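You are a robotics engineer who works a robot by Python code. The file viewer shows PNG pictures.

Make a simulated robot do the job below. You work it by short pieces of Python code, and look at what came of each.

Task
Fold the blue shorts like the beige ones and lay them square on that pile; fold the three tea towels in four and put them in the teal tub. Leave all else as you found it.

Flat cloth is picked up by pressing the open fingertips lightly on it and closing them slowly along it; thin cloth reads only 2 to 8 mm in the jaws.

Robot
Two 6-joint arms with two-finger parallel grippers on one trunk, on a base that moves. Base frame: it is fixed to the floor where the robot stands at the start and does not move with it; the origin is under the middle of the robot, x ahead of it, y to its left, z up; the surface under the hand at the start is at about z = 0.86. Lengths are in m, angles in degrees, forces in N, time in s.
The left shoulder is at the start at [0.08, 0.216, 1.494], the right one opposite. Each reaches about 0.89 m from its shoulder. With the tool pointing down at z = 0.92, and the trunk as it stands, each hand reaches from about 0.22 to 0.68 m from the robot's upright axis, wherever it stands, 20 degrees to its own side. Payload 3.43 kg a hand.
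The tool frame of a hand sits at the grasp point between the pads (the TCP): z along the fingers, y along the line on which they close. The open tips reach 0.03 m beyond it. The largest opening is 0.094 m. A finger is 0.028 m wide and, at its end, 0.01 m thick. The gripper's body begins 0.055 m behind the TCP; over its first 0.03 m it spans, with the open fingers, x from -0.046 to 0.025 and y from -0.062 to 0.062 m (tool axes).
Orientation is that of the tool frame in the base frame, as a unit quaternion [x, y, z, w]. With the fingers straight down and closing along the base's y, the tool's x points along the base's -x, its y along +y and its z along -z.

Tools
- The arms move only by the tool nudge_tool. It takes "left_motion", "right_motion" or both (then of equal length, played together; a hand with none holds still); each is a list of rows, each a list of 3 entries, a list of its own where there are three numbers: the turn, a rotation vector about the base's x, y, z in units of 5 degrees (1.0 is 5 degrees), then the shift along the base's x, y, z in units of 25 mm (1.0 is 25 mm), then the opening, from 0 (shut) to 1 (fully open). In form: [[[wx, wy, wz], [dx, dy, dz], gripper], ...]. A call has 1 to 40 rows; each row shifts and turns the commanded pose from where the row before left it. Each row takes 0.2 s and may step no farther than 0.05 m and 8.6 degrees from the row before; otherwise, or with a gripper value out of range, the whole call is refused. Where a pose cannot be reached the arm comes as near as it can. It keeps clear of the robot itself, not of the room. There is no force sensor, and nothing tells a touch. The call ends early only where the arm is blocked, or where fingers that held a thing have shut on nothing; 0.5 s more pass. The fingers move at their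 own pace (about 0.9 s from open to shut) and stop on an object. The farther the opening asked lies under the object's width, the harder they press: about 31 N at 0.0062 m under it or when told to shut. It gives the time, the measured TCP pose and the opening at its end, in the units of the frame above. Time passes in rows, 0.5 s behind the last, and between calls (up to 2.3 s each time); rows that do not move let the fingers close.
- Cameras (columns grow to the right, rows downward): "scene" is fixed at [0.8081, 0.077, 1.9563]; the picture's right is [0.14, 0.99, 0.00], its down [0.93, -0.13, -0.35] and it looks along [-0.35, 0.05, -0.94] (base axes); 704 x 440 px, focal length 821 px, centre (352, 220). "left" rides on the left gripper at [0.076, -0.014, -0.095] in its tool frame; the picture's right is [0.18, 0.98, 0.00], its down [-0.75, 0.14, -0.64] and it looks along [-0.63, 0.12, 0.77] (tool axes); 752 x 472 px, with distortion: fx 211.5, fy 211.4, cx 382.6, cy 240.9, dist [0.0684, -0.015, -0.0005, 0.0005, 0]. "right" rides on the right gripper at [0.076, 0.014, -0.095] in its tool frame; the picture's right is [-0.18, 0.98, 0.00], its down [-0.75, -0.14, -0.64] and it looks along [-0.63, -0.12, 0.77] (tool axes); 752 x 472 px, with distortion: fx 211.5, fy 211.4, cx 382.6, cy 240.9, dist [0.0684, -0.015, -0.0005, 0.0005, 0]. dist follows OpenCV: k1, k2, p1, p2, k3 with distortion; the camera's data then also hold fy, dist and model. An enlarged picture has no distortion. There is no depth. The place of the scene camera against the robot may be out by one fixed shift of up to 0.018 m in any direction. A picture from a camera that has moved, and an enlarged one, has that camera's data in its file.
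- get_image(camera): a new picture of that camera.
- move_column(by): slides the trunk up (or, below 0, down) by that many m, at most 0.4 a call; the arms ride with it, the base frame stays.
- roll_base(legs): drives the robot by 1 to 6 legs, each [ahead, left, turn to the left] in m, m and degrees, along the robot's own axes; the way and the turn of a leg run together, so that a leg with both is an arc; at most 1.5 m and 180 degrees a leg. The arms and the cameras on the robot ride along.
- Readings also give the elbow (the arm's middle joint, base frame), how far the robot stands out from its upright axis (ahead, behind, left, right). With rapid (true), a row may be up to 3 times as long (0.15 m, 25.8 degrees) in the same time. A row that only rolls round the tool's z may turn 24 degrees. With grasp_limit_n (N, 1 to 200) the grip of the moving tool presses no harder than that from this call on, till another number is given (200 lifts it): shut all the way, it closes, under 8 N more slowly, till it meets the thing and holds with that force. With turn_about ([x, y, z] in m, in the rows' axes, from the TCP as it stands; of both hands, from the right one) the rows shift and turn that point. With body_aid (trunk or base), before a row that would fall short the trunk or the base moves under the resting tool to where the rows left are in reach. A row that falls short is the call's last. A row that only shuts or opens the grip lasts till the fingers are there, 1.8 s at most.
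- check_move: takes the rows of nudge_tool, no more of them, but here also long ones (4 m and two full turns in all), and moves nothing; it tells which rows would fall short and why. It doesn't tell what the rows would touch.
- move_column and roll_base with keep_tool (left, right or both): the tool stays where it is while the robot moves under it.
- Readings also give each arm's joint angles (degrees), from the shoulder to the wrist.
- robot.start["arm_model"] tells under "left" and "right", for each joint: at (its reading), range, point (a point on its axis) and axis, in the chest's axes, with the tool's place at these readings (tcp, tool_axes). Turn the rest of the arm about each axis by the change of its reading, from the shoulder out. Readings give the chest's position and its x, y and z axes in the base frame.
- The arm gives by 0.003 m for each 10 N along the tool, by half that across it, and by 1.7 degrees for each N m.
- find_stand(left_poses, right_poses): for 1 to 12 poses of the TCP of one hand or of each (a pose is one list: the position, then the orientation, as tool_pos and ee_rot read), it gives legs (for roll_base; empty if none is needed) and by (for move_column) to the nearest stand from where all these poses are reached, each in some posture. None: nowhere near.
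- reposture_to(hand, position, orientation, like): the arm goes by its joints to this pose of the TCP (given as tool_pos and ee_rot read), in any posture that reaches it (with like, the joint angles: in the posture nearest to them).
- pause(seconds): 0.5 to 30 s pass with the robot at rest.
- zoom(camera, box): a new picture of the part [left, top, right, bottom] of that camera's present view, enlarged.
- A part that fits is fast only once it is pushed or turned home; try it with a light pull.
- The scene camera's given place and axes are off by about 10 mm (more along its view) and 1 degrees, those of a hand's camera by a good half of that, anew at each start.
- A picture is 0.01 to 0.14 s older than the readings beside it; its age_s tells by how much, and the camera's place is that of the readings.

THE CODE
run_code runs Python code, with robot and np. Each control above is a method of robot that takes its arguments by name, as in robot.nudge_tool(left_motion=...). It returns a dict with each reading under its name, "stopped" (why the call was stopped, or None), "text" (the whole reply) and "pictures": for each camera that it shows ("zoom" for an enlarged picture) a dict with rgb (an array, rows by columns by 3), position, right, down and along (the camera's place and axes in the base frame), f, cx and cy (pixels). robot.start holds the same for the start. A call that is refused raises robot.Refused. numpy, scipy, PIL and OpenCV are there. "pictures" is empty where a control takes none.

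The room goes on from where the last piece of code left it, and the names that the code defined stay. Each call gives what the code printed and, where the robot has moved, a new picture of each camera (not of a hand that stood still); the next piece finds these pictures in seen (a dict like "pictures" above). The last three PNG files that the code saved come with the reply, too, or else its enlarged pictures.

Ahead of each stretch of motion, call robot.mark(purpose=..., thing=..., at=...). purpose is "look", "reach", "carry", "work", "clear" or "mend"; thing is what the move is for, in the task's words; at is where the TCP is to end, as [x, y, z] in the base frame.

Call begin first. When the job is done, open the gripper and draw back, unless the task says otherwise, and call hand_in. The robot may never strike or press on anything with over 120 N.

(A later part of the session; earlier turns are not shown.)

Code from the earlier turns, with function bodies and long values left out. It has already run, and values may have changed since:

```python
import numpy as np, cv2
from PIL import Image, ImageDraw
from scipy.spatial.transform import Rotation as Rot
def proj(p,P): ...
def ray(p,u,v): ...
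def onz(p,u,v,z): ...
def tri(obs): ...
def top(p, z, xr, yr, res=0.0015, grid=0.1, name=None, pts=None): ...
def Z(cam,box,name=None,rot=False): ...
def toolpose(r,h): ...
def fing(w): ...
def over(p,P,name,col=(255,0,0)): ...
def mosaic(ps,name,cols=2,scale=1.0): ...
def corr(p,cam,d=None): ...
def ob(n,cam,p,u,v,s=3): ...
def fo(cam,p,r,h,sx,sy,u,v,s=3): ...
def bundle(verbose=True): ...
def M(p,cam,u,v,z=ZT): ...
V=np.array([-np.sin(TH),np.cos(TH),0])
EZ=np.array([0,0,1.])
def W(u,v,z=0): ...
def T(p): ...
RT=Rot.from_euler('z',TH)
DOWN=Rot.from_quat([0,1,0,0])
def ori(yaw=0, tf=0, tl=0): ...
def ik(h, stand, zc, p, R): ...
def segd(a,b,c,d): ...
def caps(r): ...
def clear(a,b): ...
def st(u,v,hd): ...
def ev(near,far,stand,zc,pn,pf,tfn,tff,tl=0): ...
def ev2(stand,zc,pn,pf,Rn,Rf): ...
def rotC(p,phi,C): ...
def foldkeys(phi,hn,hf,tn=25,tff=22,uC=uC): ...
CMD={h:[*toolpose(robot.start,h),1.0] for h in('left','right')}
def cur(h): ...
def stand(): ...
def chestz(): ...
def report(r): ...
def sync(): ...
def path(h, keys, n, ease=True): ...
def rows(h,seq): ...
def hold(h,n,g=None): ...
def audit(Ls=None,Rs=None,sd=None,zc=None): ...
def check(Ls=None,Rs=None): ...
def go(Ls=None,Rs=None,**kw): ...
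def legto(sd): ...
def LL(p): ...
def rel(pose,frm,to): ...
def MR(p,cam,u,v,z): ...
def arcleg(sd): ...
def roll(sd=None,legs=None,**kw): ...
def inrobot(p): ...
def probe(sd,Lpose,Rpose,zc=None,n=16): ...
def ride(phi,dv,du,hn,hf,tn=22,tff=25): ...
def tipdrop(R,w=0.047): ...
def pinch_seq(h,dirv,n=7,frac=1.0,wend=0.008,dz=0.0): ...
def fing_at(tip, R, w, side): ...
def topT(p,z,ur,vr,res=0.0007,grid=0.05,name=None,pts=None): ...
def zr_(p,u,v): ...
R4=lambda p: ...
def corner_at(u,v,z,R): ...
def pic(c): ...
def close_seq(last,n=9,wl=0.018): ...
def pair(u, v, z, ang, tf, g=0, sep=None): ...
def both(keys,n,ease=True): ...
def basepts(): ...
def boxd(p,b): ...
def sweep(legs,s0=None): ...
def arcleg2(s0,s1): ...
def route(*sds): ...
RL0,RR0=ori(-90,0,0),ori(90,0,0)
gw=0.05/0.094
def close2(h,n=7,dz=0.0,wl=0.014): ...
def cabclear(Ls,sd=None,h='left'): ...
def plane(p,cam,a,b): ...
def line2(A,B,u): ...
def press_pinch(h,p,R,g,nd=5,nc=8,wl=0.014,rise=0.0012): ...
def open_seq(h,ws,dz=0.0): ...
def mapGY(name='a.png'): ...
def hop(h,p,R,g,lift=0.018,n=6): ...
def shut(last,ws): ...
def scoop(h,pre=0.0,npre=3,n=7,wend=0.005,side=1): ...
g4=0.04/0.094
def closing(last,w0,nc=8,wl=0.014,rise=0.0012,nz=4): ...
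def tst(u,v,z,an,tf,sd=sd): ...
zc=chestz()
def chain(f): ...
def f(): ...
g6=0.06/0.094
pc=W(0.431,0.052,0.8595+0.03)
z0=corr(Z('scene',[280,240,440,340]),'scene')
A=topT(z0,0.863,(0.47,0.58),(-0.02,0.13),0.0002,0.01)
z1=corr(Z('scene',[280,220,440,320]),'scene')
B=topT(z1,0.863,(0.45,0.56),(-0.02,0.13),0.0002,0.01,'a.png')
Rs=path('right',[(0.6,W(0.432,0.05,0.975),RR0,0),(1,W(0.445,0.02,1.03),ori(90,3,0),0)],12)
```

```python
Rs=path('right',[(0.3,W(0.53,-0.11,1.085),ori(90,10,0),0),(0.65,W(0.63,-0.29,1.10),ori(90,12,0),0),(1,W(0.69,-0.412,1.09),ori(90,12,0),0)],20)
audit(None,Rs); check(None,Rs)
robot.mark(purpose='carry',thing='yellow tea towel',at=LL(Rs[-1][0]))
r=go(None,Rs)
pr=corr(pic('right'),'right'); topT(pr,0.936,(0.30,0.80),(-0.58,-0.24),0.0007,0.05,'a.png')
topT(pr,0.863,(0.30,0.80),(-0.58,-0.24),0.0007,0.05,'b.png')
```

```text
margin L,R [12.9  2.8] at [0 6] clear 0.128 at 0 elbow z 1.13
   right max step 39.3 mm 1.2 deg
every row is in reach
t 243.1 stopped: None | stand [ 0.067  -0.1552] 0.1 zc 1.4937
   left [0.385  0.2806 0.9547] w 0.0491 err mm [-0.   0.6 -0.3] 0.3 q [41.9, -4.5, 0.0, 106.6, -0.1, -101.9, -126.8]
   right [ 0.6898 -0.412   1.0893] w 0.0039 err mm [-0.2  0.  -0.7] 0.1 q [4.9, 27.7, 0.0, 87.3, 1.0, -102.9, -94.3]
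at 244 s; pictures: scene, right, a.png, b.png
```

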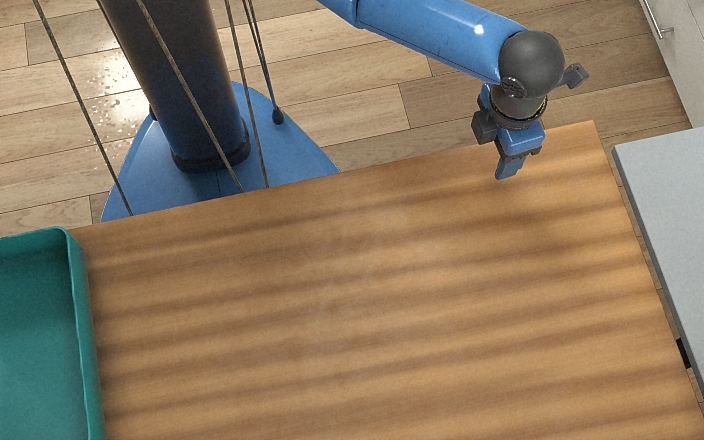

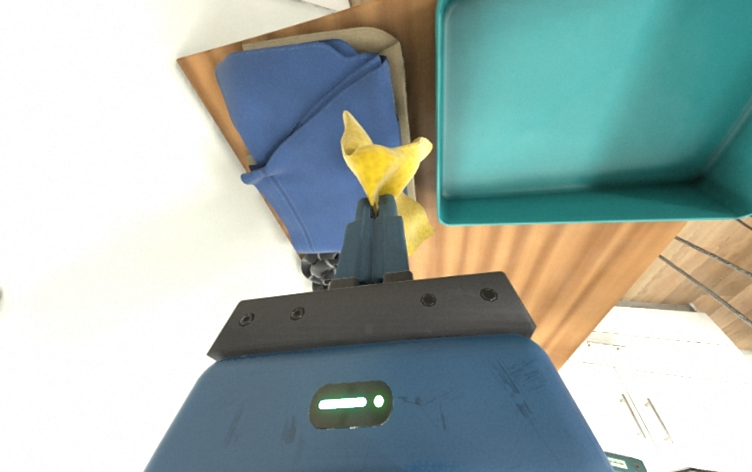

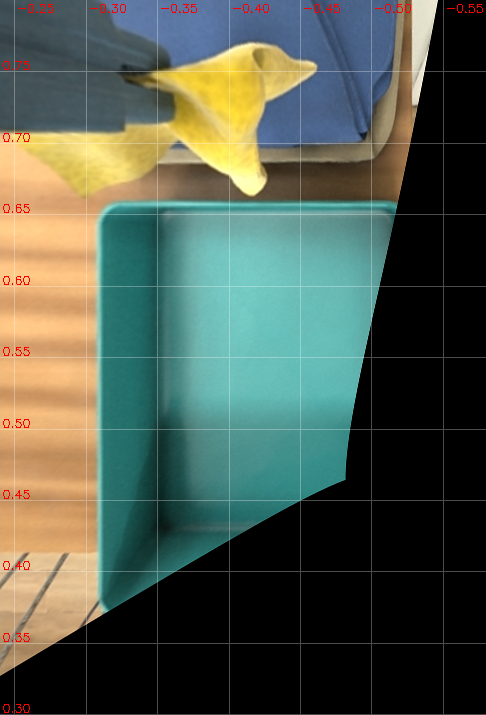

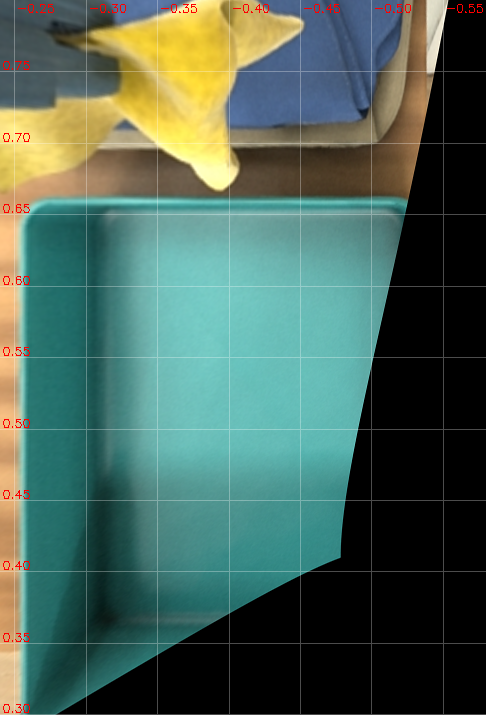

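```python
def tp(u,v,z,R): return W(u,v,z)-R.apply([0,0,0.03])
def K(f,u,v,z,R,g=0): return (f,tp(u,v,z,R),R,g)
vv=-0.422
Rs=path('right',[K(0.17,0.688,vv,1.025,ori(90,14,0)),K(0.42,0.625,vv,0.995,ori(90,20,0)),K(0.7,0.558,vv,0.942,ori(90,26,0)),K(1,0.497,vv,0.879,ori(90,30,0))],20)
audit(None,Rs)
robot.mark(purpose='carry',thing='yellow tea towel',at=LL(Rs[-1][0]))
r=go(None,Rs)
b=Z('right',[200,80,520,280],'b.png')
```

```text
margin L,R [12.9 13. ] at [0 0] clear 0.306 at 19 elbow z 1.13
   right max step 20.5 mm 1.6 deg
t 248.1 stopped: None | stand [ 0.0671 -0.1552] 0.1 zc 1.4938
   left [0.3847 0.2809 0.9546] w 0.0491 err mm [-0.3  0.9 -0.4] 0.3 q [41.9, -4.5, 0.0, 106.6, -0.1, -101.9, -126.8]
   right [ 0.4827 -0.421   0.9062] w 0.0039 err mm [0.6 1.1 1.2] 0.4 q [12.1, -17.6, 0.0, 104.6, 6.7, -57.5, -104.1]
at 248 s; pictures: scene, right, b.png
```

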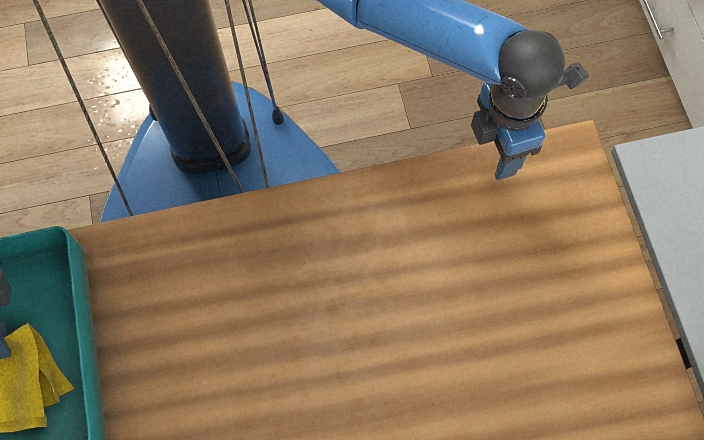

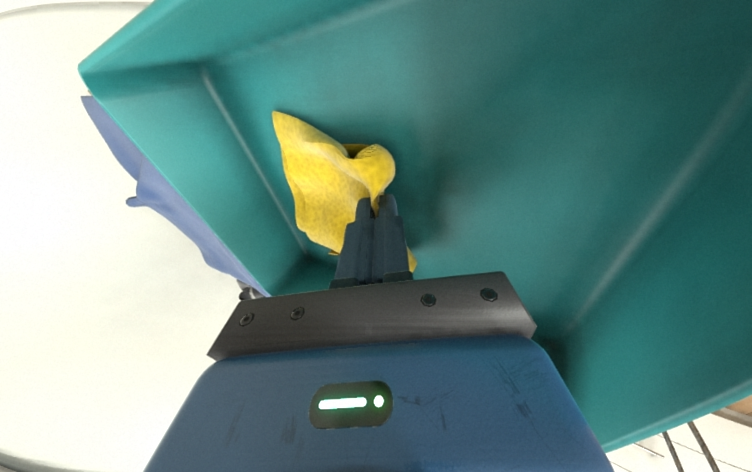

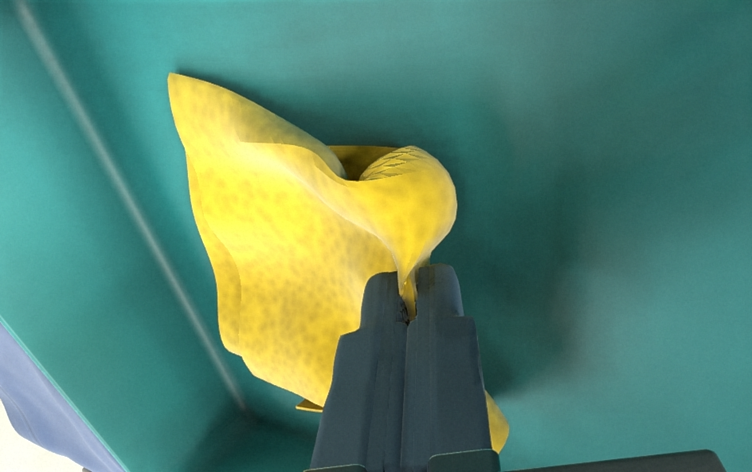

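```python
z1=corr(Z('scene',[0,300,160,440],'a.png',rot=True),'scene')
pr=corr(pic('right'),'right'); topT(pr,0.870,(0.42,0.66),(-0.53,-0.30),0.0004,0.05,'b.png')
topT(z1,0.870,(0.42,0.66),(-0.53,-0.30),0.0004,0.05,'c.png')
```

```text
at 248 s; pictures: a.png, b.png, c.png
```

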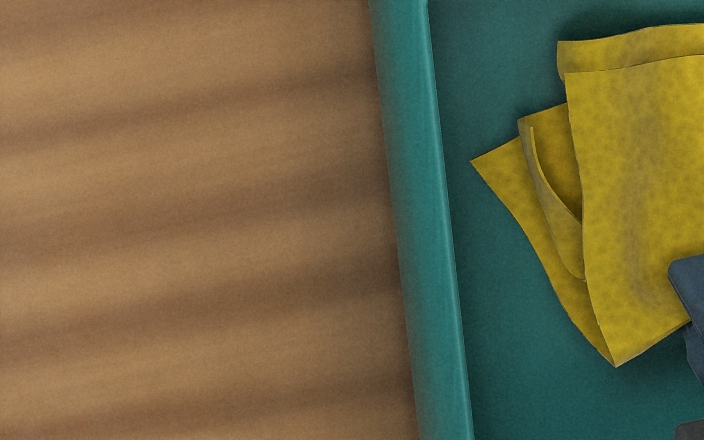

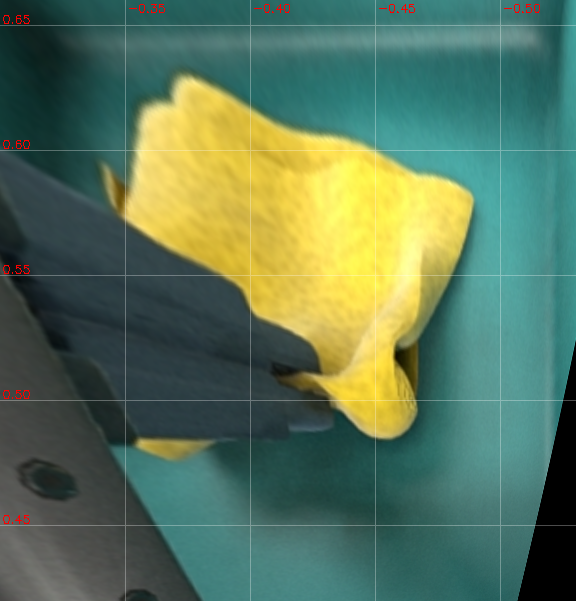

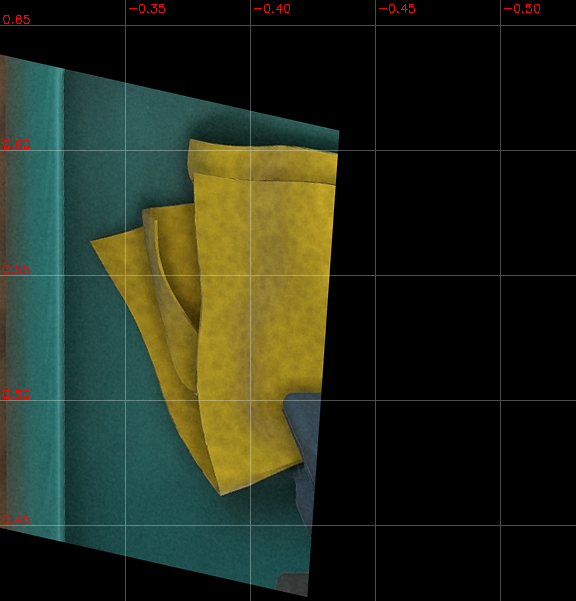

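```python
Rs=path('right',[K(0.45,0.462,vv-0.003,0.895,ori(90,19,0)),K(1,0.420,vv-0.006,0.882,ori(90,12,0))],9)
audit(None,Rs)
robot.mark(purpose='carry',thing='yellow tea towel',at=LL(Rs[-1][0]))
r=go(None,Rs)
z1=corr(Z('scene',[0,240,160,400],'a.png',rot=True),'scene')
b=Z('right',[200,80,520,280],'b.png')
topT(z1,0.870,(0.34,0.58),(-0.53,-0.30),0.0004,0.05,'c.png')
```

```text
margin L,R [12.9 34.9] at [0 7] clear 0.303 at 8 elbow z 1.13
   right max step 9.6 mm 3.0 deg
t 250.3 stopped: None | stand [ 0.0671 -0.1552] 0.1 zc 1.4938
   left [0.3847 0.2809 0.9547] w 0.0491 err mm [-0.3  0.9 -0.3] 0.3 q [41.9, -4.5, 0.0, 106.6, -0.1, -101.9, -126.8]
   right [ 0.4143 -0.4275  0.912 ] w 0.0039 err mm [0.4 0.6 0.7] 0.5 q [14.5, -19.4, 0.0, 111.1, 3.1, -79.7, -104.5]
at 250 s; pictures: scene, right, a.png, b.png, c.png
```

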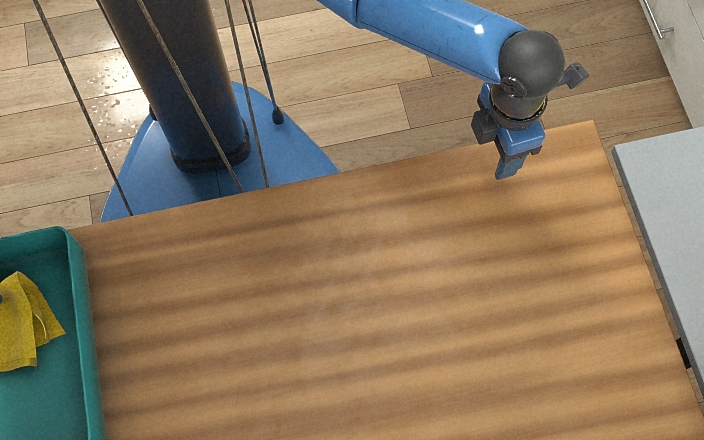

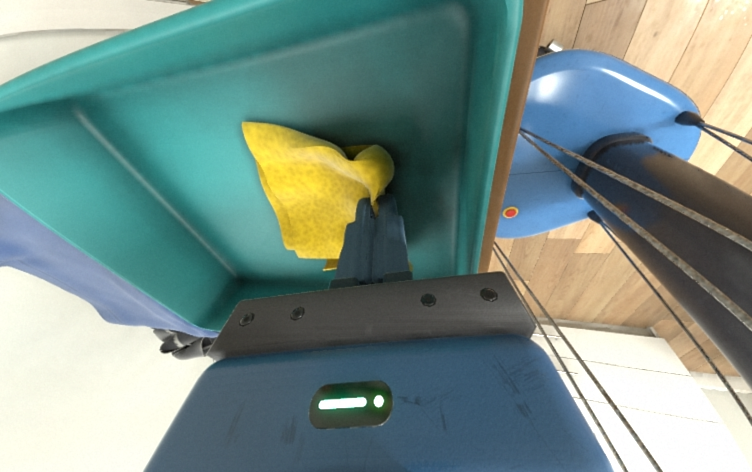

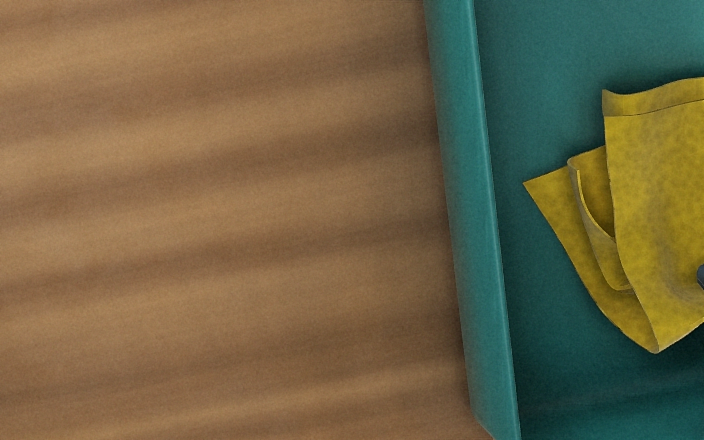

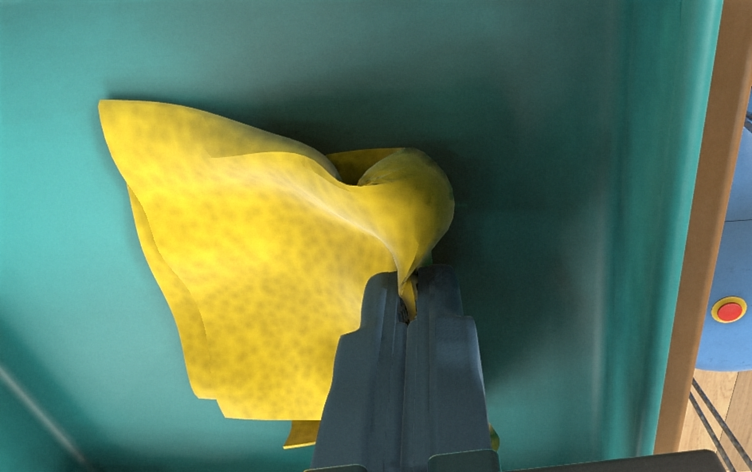

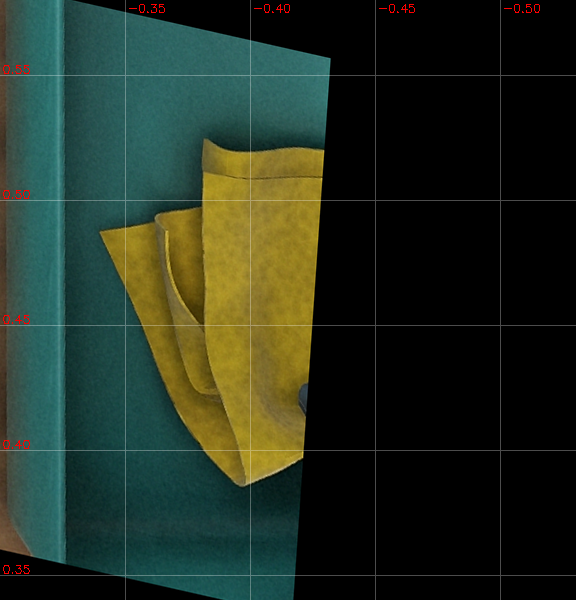

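```python
g22=0.022/0.094
Rs=path('right',[K(0.3,0.420,vv-0.006,0.884,ori(90,11,0),g22),K(0.45,0.418,vv-0.006,0.90,ori(90,9,0),g22),K(0.75,0.44,vv+0.0,0.965,ori(90,5,0),g4),K(1,0.46,vv+0.035,1.0,ori(90,8,0),g4)],14,False)
audit(None,Rs)
robot.mark(purpose='clear',thing='yellow tea towel',at=LL(Rs[-1][0]))
r=go(None,Rs)
z1=corr(Z('scene',[0,240,160,400],'a.png',rot=True),'scene')
b=corr(Z('right',[280,10,540,220],'b.png'),'right')
topT(b,0.872,(0.34,0.58),(-0.53,-0.30),0.0004,0.05,'c.png')
```

```text
margin L,R [12.9  7.7] at [ 0 12] clear 0.303 at 0 elbow z 1.13
   right max step 19.2 mm 1.5 deg
t 253.5 stopped: None | stand [ 0.067  -0.1552] 0.1 zc 1.4937
   left [0.3847 0.2808 0.9546] w 0.0491 err mm [-0.3  0.8 -0.4] 0.3 q [41.9, -4.5, 0.0, 106.6, -0.1, -101.9, -126.8]
   right [ 0.4558 -0.3865  1.0292] w 0.0408 err mm [-0.1  0.5 -0.5] 0.0 q [3.5, -8.9, 0.0, 124.2, 0.5, -107.2, -93.1]
at 253 s; pictures: scene, right, a.png, b.png, c.png
```

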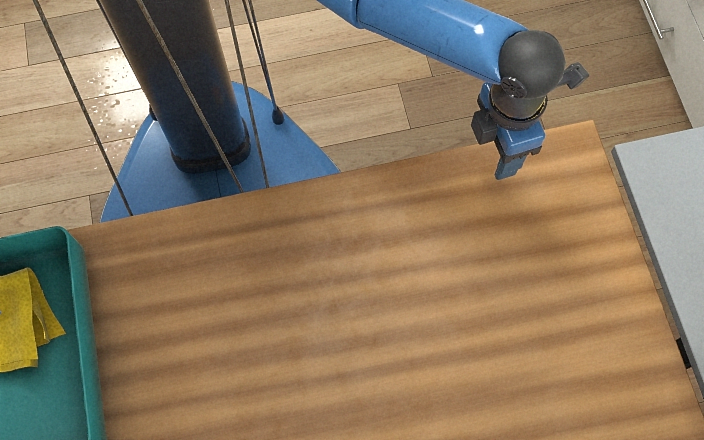

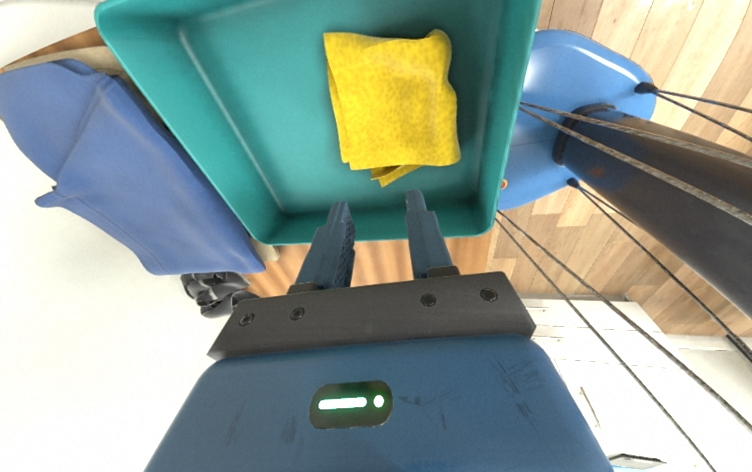

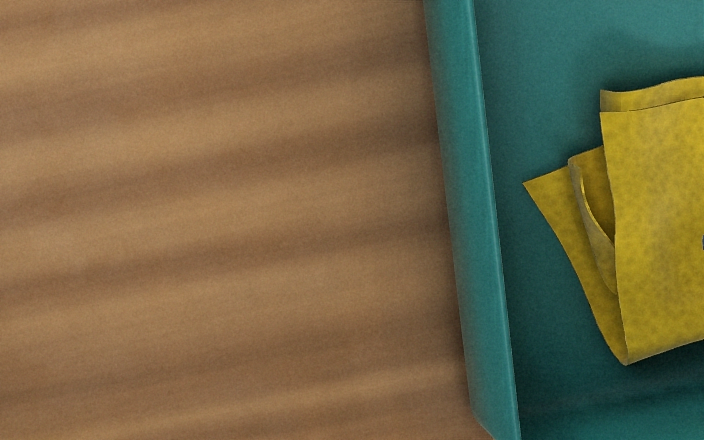

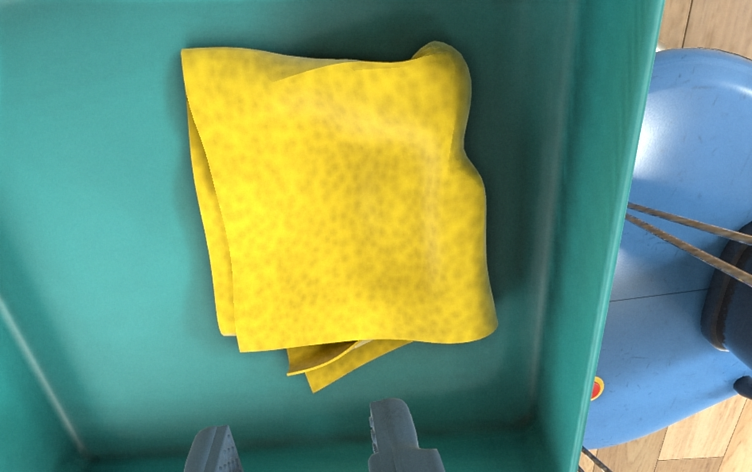

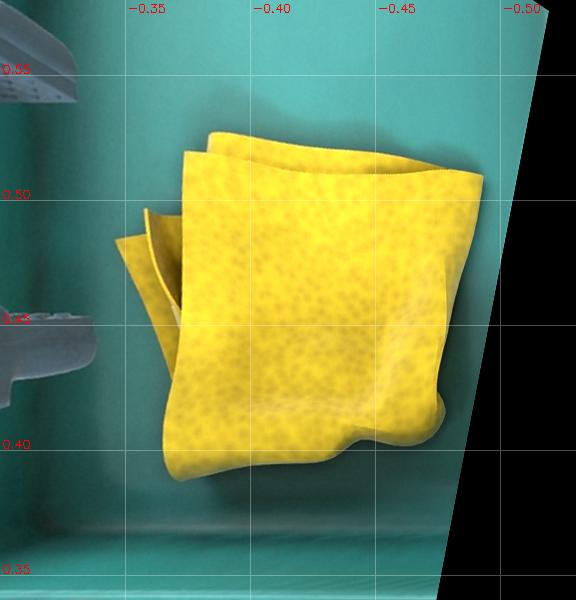

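```python
for nm,p1,p2 in [('top corner',(704-601,440-112),(240,351)),('2nd',(704-601,440-90),(221,334)),('bottom',(704-523,440-183),(314,392)),('fold L',(704-627,440-364),(496,330))]:
    try: print(nm,tri([z1,b],[p1,p2]))
    except Exception as e: print(nm,e)
def pair2(u,v,z,ang,tf,g=0,sep=0.072,sp=15):
    Rz=Rot.from_euler('z',ang,degrees=True); out=[]
    for s,yaw in((1,-90),(-1,90)):
        R=Rz*RT*Rot.from_euler('y',-tf,degrees=True)*Rot.from_euler('x',-s*sp,degrees=True)*Rot.from_euler('z',yaw,degrees=True)*DOWN
        tip=W(u,v,z)+Rz.apply(V)*s*sep/2
        out.append((tip-R.apply([0,0,0.03]),R,g))
    return out
def tst2(u,v,z,an,tf,sep=0.072,sp=15,sd=None):
    sd=sd or stand()
    (pl,Rl,_),(pr,Rr,_)=pair2(u,v,z,an,tf,0,sep,sp)
    a=ik('left',sd,zc,pl,Rl); b=ik('right',sd,zc,pr,Rr)
    return float(round(a['m'],1)),float(round(b['m'],1)),float(round(clear(a,b),3))
print(T(pair2(0.5,0,0.86,0,0)[0][0]),T(pair2(0.5,0,0.86,0,0)[1][0]))
for an in (0,-30,-60,-90,90):
    print(an,[tst2(0.48,v0,0.862,an,0) for v0 in(-0.12,-0.03,0.06)])
print('tub',tst2(0.69,-0.415,1.06,0,12),tst2(0.6,-0.3,1.07,0,14),tst2(0.53,-0.415,0.88,0,28))
```

```text
top corner tri() takes 1 positional argument but 2 were given
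2nd tri() takes 1 positional argument but 2 were given
bottom tri() takes 1 positional argument but 2 were given
fold L tri() takes 1 positional argument but 2 were given
[0.5    0.0438 0.889 ] [ 0.5    -0.0438  0.889 ]
0 [(29.4, 32.5, 0.022), (25.4, 36.8, 0.022), (21.8, 36.9, 0.022)]
-30 [(23.1, 38.7, 0.022), (19.5, 41.1, 0.022), (17.0, 43.5, 0.022)]
-60 [(19.5, 40.5, 0.022), (16.3, 40.9, 0.017), (14.8, 41.4, -0.015)]
-90 [(14.7, 36.1, -0.013), (4.0, 36.6, -0.043), (-7.9, 30.5, -0.063)]
90 [(37.6, 21.7, 0.01), (40.7, -3.2, 0.022), (40.9, -24.7, 0.022)]
tub (18.3, 10.6, 0.022) (17.4, 5.7, 0.022) (35.3, 43.6, 0.022)
at 253 s; pictures: none, as the robot has not moved
```

```python
for nm,p1,p2 in [('top corner',(703-601,439-112),(240,351)),('2nd',(703-601,439-90),(221,334)),('bottom',(703-523,439-183),(314,392)),('fold L',(703-627,439-364),(496,330))]:
    X,e=tri([(z1,*p1),(b,*p2)]); print(nm,T(X),np.round(e,4))
def both2(keys,n,ease=True):
    ks=[(k[0],pair2(*k[1:])) for k in keys]
    return path('left',[(f,*p[0]) for f,p in ks],n,ease),path('right',[(f,*p[1]) for f,p in ks],n,ease)
for sep,sp in((0.072,15),(0.078,12),(0.07,12),(0.08,10)):
    Ls,Rs=both2([(0.6,0.48,0.0,0.95,0,0,g6,0.16,sp),(1,0.48,0.0,0.865,0,0,g6,sep,sp)],20)
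    print(sep,sp); check(Ls,Rs)
```

```text
top corner [ 0.5165 -0.3768  0.8797] [0. 0.]
2nd [ 0.5261 -0.3823  0.8708] [0.0021 0.0021]
bottom [ 0.4853 -0.342   0.8635] [0.0001 0.0001]
fold L [ 0.3906 -0.3756  0.8889] [0. 0.]
0.072 15
every row is in reach
0.078 12
every row is in reach
0.07 12
every row is in reach
0.08 10
every row is in reach
at 253 s; pictures: scene
```

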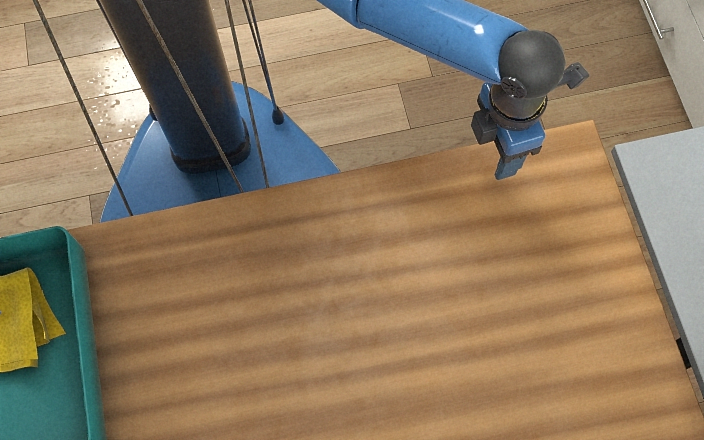

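```python
SEP=0.188
Ls,Rs=both([(1,0.575,0.085,0.975,0,0,gw)],18)
audit(Ls,Rs); check(Ls,Rs)
lg=route(st(0.05,0.65,0)); print(lg); print(sweep(lg))
```

```text
margin L,R [8.1 6.4] at [14  5] clear 0.082 at 17 elbow z 1.13
   left max step 15.3 mm 0.3 deg
   right max step 27.5 mm 0.6 deg
every row is in reach
[[-0.016274437160653996, 0.8051910245715824, -0.10000000000000014]]
{'legR': 0.115, 'legL': 0.062, 'cab': 0.085}
at 253 s; pictures: scene
```

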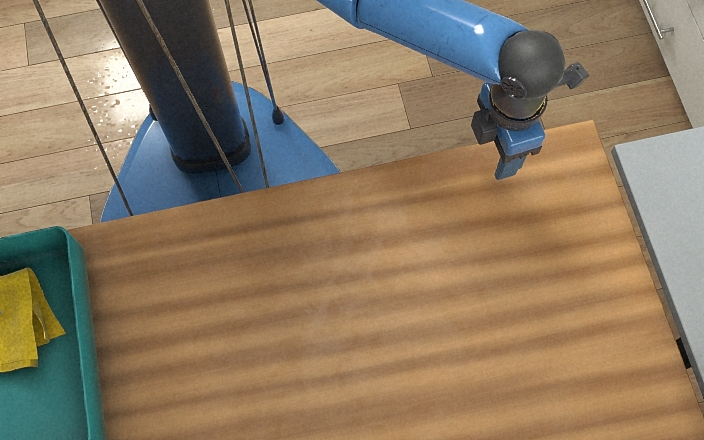

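```python
robot.mark(purpose='reach',thing='green tea towel',at=LL(W(0.56,0.98,1.0)))
r=go(Ls,Rs)
r=roll(legs=lg)
pl=corr(pic('left'),'left'); pr=corr(pic('right'),'right')
A=topT(pl,0.878,(0.37,0.72),(0.70,1.12),0.0006,0.05); B=topT(pr,0.878,(0.37,0.72),(0.70,1.12),0.0006,0.05)
Image.fromarray(np.hstack([A,B])).save('a.png')
```

```text
t 257.6 stopped: None | stand [ 0.067  -0.1552] 0.1 zc 1.4937
   left [0.5749 0.1804 1.0046] w 0.0491 err mm [-0.2  1.3 -0.4] 0.4 q [15.2, 15.7, 0.0, 90.8, -0.1, -106.5, -105.1]
   right [ 0.5752 -0.0083  1.0045] w 0.0499 err mm [ 0.2  0.7 -0.5] 0.5 q [-39.9, 36.0, 0.0, 58.3, -0.4, -94.3, -50.1]
legs [[-0.016, 0.805, -0.1]]
t 262.9 stopped: None | stand [0.0442 0.6468] -0.1 zc 1.4937
   left [0.56   0.9782 1.0051] w 0.0491 err mm [0. 0. 0.] 0.0 q [15.1, 15.8, 0.0, 90.8, -0.1, -106.5, -105.0]
   right [0.5589 0.7901 1.0046] w 0.0499 err mm [0. 0. 0.] 0.0 q [-39.9, 36.1, 0.0, 58.2, -0.4, -94.2, -50.1]
at 263 s; pictures: scene, right, left, a.png
```

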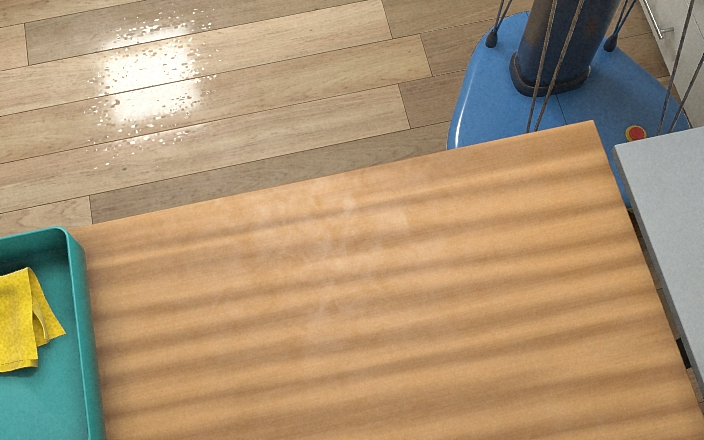

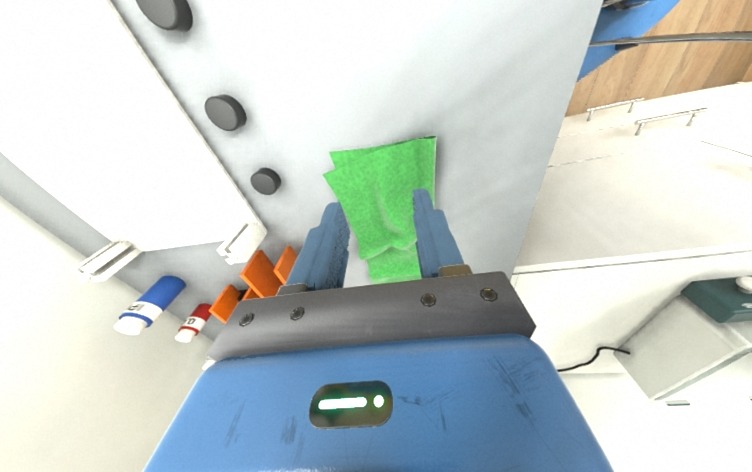

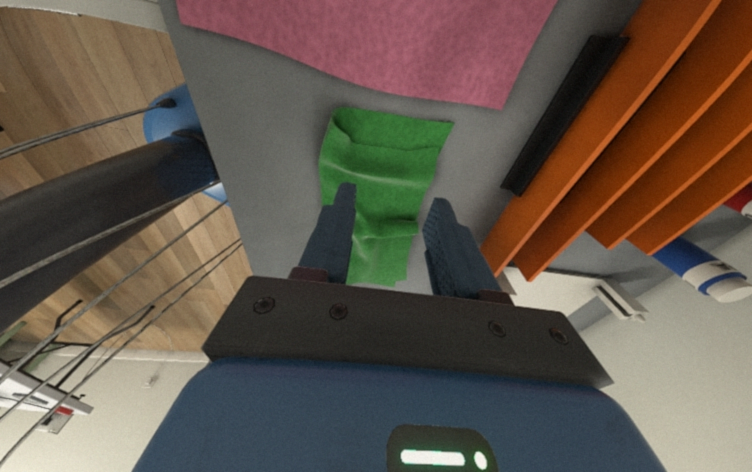

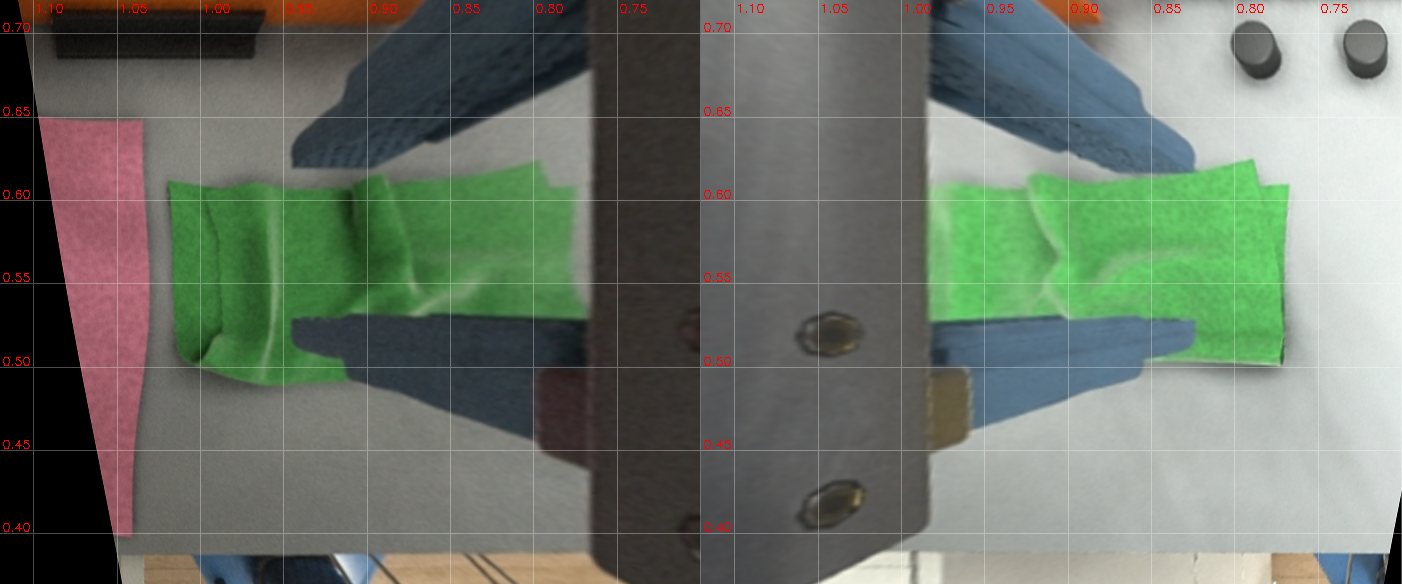

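```python
zl=corr(Z('left',[270,90,510,290]),'left'); zr=corr(Z('right',[260,115,500,295]),'right')
mosaic([zl,zr],'a.png')
A=topT(zl,0.880,(0.47,0.65),(0.86,1.05),0.0003,0.01); B=topT(zr,0.880,(0.47,0.65),(0.74,0.93),0.0003,0.01)
Image.fromarray(np.hstack([A,B])).save('b.png')
```

```text
at 263 s; pictures: a.png, b.png
```

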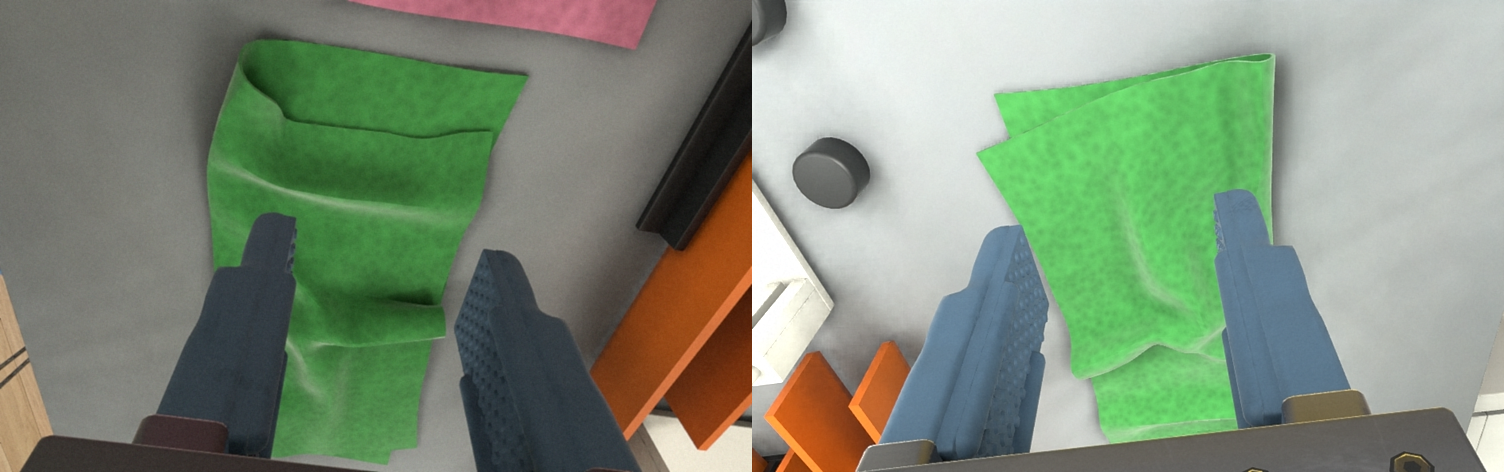

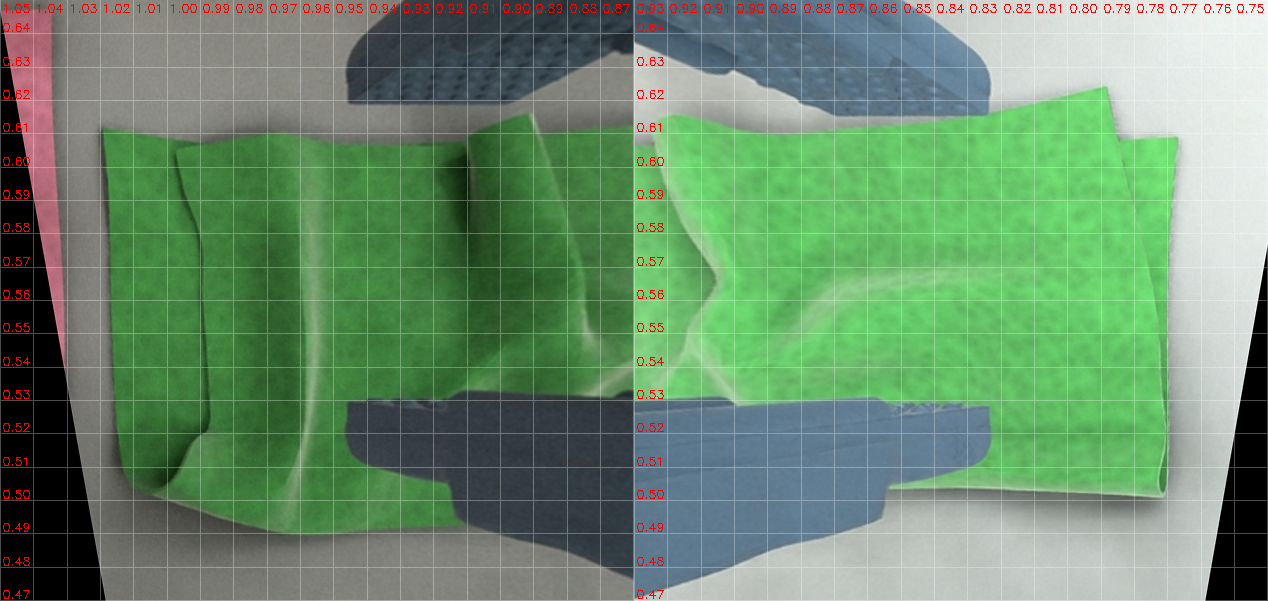

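```python
sdT=st(0.06,-0.17,0)
def tst(u,v,z,an,tf,sd=None,sep=0.205):
    sd=sd or stand()
    (pl,Rl,_),(pr,Rr,_)=pair(u,v,z,an,tf,0,sep)
    a=ik('left',sd,zc,pl,Rl); b=ik('right',sd,zc,pr,Rr)
    return float(round(a['m'],1)),float(round(b['m'],1)),float(round(clear(a,b),3))
def AX(c,an,d): a=np.radians(an); return (c[0]+d*np.cos(a),c[1]+d*np.sin(a))
for an in(45,55):
  for c in((0.53,-0.01),(0.53,-0.06)):
    print(an,c,'carry',tst(*AX(c,an,0.13),1.135,an,25,sdT),'mid',tst(*AX(c,an,0.04),1.0,an,28,sdT),'laid',tst(*AX(c,an,-0.075),0.872,an,38,sdT),'brush',tst(*AX(c,an,-0.155),0.885,an,0,sdT))
    print('    ridge',tst(*c,0.86,an,0,sdT),'top',tst(*AX(c,an,0.05),0.985,an,3,sdT),'laid',tst(*AX(c,an,-0.065),0.872,an,38,sdT),'fold2',tst2(*c,0.862,an-90,0,0.074,13,sdT),tst2(*c,0.97,an-80,3,0.074,13,sdT))
print('counter',tst(0.56,0.89,1.135,0,25),tst(0.56,0.89,1.135,20,25),tst(0.53,0.89,1.0,0,8))
```

```text
45 (0.53, -0.01) carry (-0.5, 26.4, 0.101) mid (23.0, 38.9, 0.1) laid (34.7, 55.8, 0.095) brush (22.2, 21.8, 0.098)
    ridge (24.6, -3.9, 0.102) top (4.8, 23.4, 0.101) laid (36.3, 56.4, 0.095) fold2 (21.1, 43.1, 0.023) (4.1, 23.9, 0.023)
45 (0.53, -0.06) carry (-2.5, 22.1, 0.099) mid (19.1, 36.3, 0.095) laid (28.3, 45.9, 0.084) brush (21.2, 21.1, 0.089)
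    ridge (24.6, 17.1, 0.098) top (4.5, 22.0, 0.098) laid (29.7, 46.8, 0.085) fold2 (22.3, 41.0, 0.023) (5.5, 22.0, 0.023)
55 (0.53, -0.01) carry (-3.9, 28.2, 0.093) mid (17.4, 39.3, 0.087) laid (25.0, 38.2, 0.073) brush (21.3, 23.2, 0.081)
    ridge (24.6, -21.2, 0.097) top (4.1, 14.7, 0.093) laid (26.4, 38.9, 0.075) fold2 (21.7, 42.5, 0.023) (5.3, 23.9, 0.023)
55 (0.53, -0.06) carry (-6.3, 23.1, 0.089) mid (13.1, 36.0, 0.08) laid (20.2, 30.3, 0.058) brush (20.5, 22.2, 0.068)
    ridge (24.6, 6.4, 0.089) top (3.8, 24.4, 0.087) laid (21.4, 31.3, 0.06) fold2 (22.9, 40.6, 0.023) (6.9, 21.7, 0.023)
counter (3.3, 8.6, 0.097) (2.4, 14.7, 0.105) (9.2, 16.4, 0.095)
at 263 s; pictures: none, as the robot has not moved
```

```python
g38=0.038/0.094
RLg=ori(-90,0,0); RRg=ori(97,0,0)
Ls=press_pinch('left',W(0.579,0.979,0.9045),RLg,g38,nd=10,nc=6)
Rs=press_pinch('right',W(0.5905,0.805,0.9045),RRg,g38,nd=10,nc=6)
audit(Ls,Rs)
robot.mark(purpose='reach',thing='green tea towel',at=LL(Ls[-1][0]))
r=go(Ls,Rs)
a=Z('left',[230,90,550,290]); b=Z('right',[230,90,550,290]); mosaic([a,b],'a.png')
```

```text
margin L,R [ 11.  -22.7] at [0 9] clear 0.072 at 6 elbow z 1.156
   left max step 18.3 mm 0.0 deg
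   right max step 19.2 mm 1.5 deg
t 264.7 stopped: None | stand [0.0442 0.6469] -0.1 zc 1.4929
   left [0.5768 0.9794 0.9266] w 0.0432 err mm [-2.2  0.2 20.9] 0.3 q [14.6, 18.0, 0.0, 73.6, -0.1, -91.8, -104.5]
   right [0.5828 0.8023 0.9404] w 0.0408 err mm [-7.4 -3.5 34.7] 1.7 q [-39.2, 54.5, 0.0, 10.7, -0.1, -65.3, -56.0]
at 265 s; pictures: scene, right, left, a.png
```

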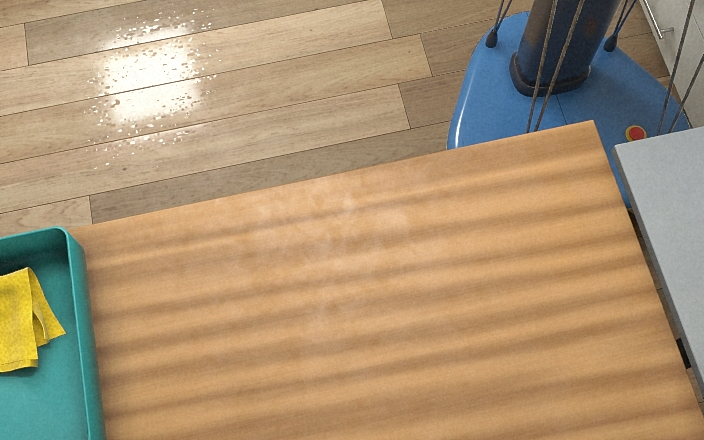

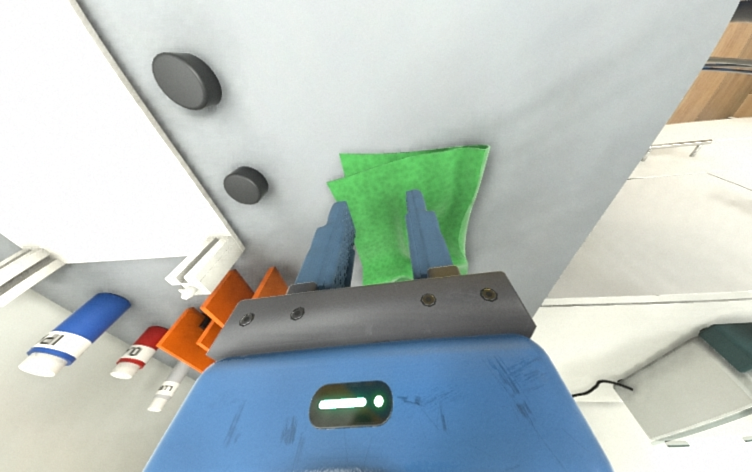

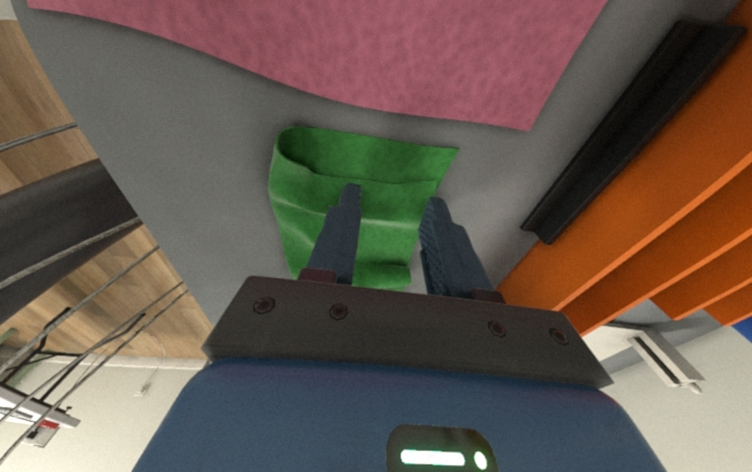

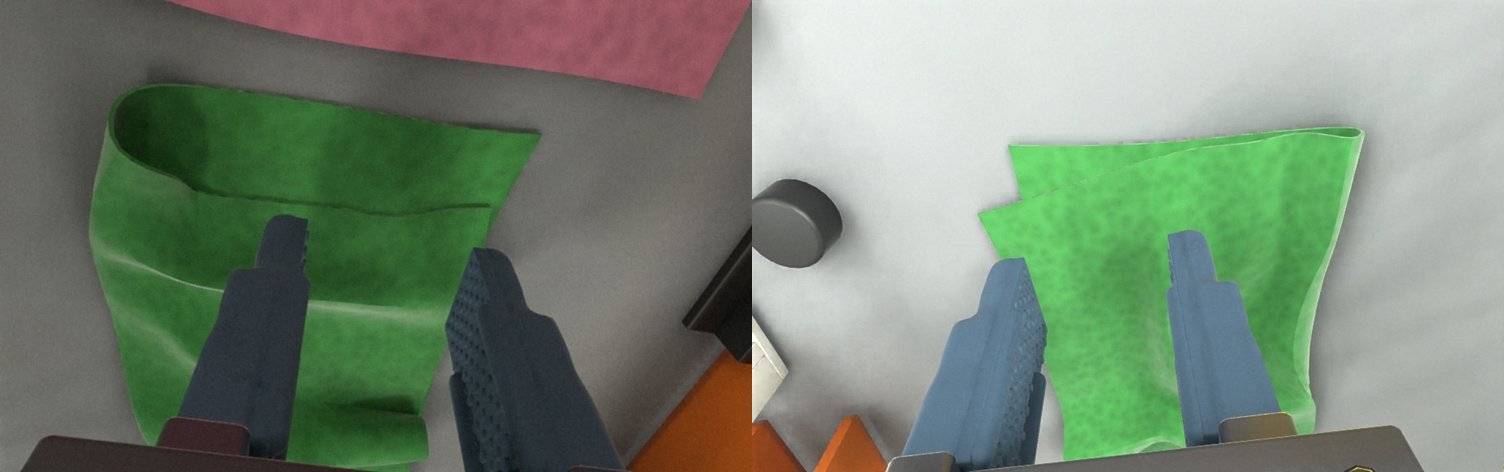

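```python
sync(); CMD['left'][2]=CMD['right'][2]=0.042/0.094
zc=chestz()
for s_ in[(0.09,0.65,0),(0.10,0.655,0),(0.11,0.655,0),(0.085,0.65,8),(0.07,0.645,12)]:
    sdx=st(*s_); a=ik('left',sdx,zc,W(0.579,0.979,0.9045),RLg); b=ik('right',sdx,zc,W(0.5905,0.805,0.9045),RRg)
    print(s_,round(a['m'],1),round(b['m'],1),sweep(route(sdx)),tst(0.59,0.89,1.135,0,30,sdx))
```

```text
(0.09, 0.65, 0) 24.7 0.8 {'legR': 0.843, 'legL': 0.066, 'cab': 0.085} (7.8, 10.6, 0.096)
(0.1, 0.655, 0) 24.1 10.3 {'legR': 0.847, 'legL': 0.059, 'cab': 0.08} (7.4, 9.5, 0.096)
(0.11, 0.655, 0) 23.7 15.0 {'legR': 0.845, 'legL': 0.05, 'cab': 0.08} (7.0, 8.7, 0.095)
(0.085, 0.65, 8) 26.9 19.6 {'legR': 0.847, 'legL': 0.058, 'cab': 0.075} (9.8, 8.1, 0.098)
(0.07, 0.645, 12) 29.9 20.2 {'legR': 0.847, 'legL': 0.067, 'cab': 0.073} (11.7, 8.1, 0.099)
at 265 s; pictures: none, as the robot has not moved
```

```python
robot.mark(purpose='mend',thing='green tea towel',at=LL(W(0.5905,0.805,0.9045)))
r=roll(st(0.085,0.648,6),keep_tool='both')
Ls=press_pinch('left',W(0.579,0.979,0.9045),RLg,g38,nd=6,nc=6)
Rs=press_pinch('right',W(0.5905,0.805,0.9045),RRg,g38,nd=6,nc=6)
audit(Ls,Rs)
zl=corr(Z('left',[270,90,510,290]),'left'); zr=corr(Z('right',[260,115,500,295]),'right')
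A=topT(zl,0.879,(0.47,0.65),(0.86,1.05),0.0003,0.01); B=topT(zr,0.879,(0.47,0.65),(0.74,0.93),0.0003,0.01)
Image.fromarray(np.hstack([A,B])).save('b.png')
```

```text
legs [[0.041, -0.001, 6.1]]
t 265.9 stopped: None | stand [0.047  0.6458] 0.3 zc 1.4928
   left [0.5771 0.979  0.9267] w 0.0432 err mm [0. 0. 0.] 0.0 q [14.0, 17.8, 0.0, 73.9, -0.1, -91.8, -104.4]
   right [0.5832 0.8023 0.9396] w 0.0408 err mm [0. 0. 0.] 0.0 q [-39.0, 58.4, 0.0, 1.8, -0.1, -60.4, -55.7]
margin L,R [ 23.9 -22.4] at [0 5] clear 0.071 at 1 elbow z 1.16
   left max step 4.7 mm 0.0 deg
   right max step 7.9 mm 0.6 deg
at 266 s; pictures: scene, b.png
```

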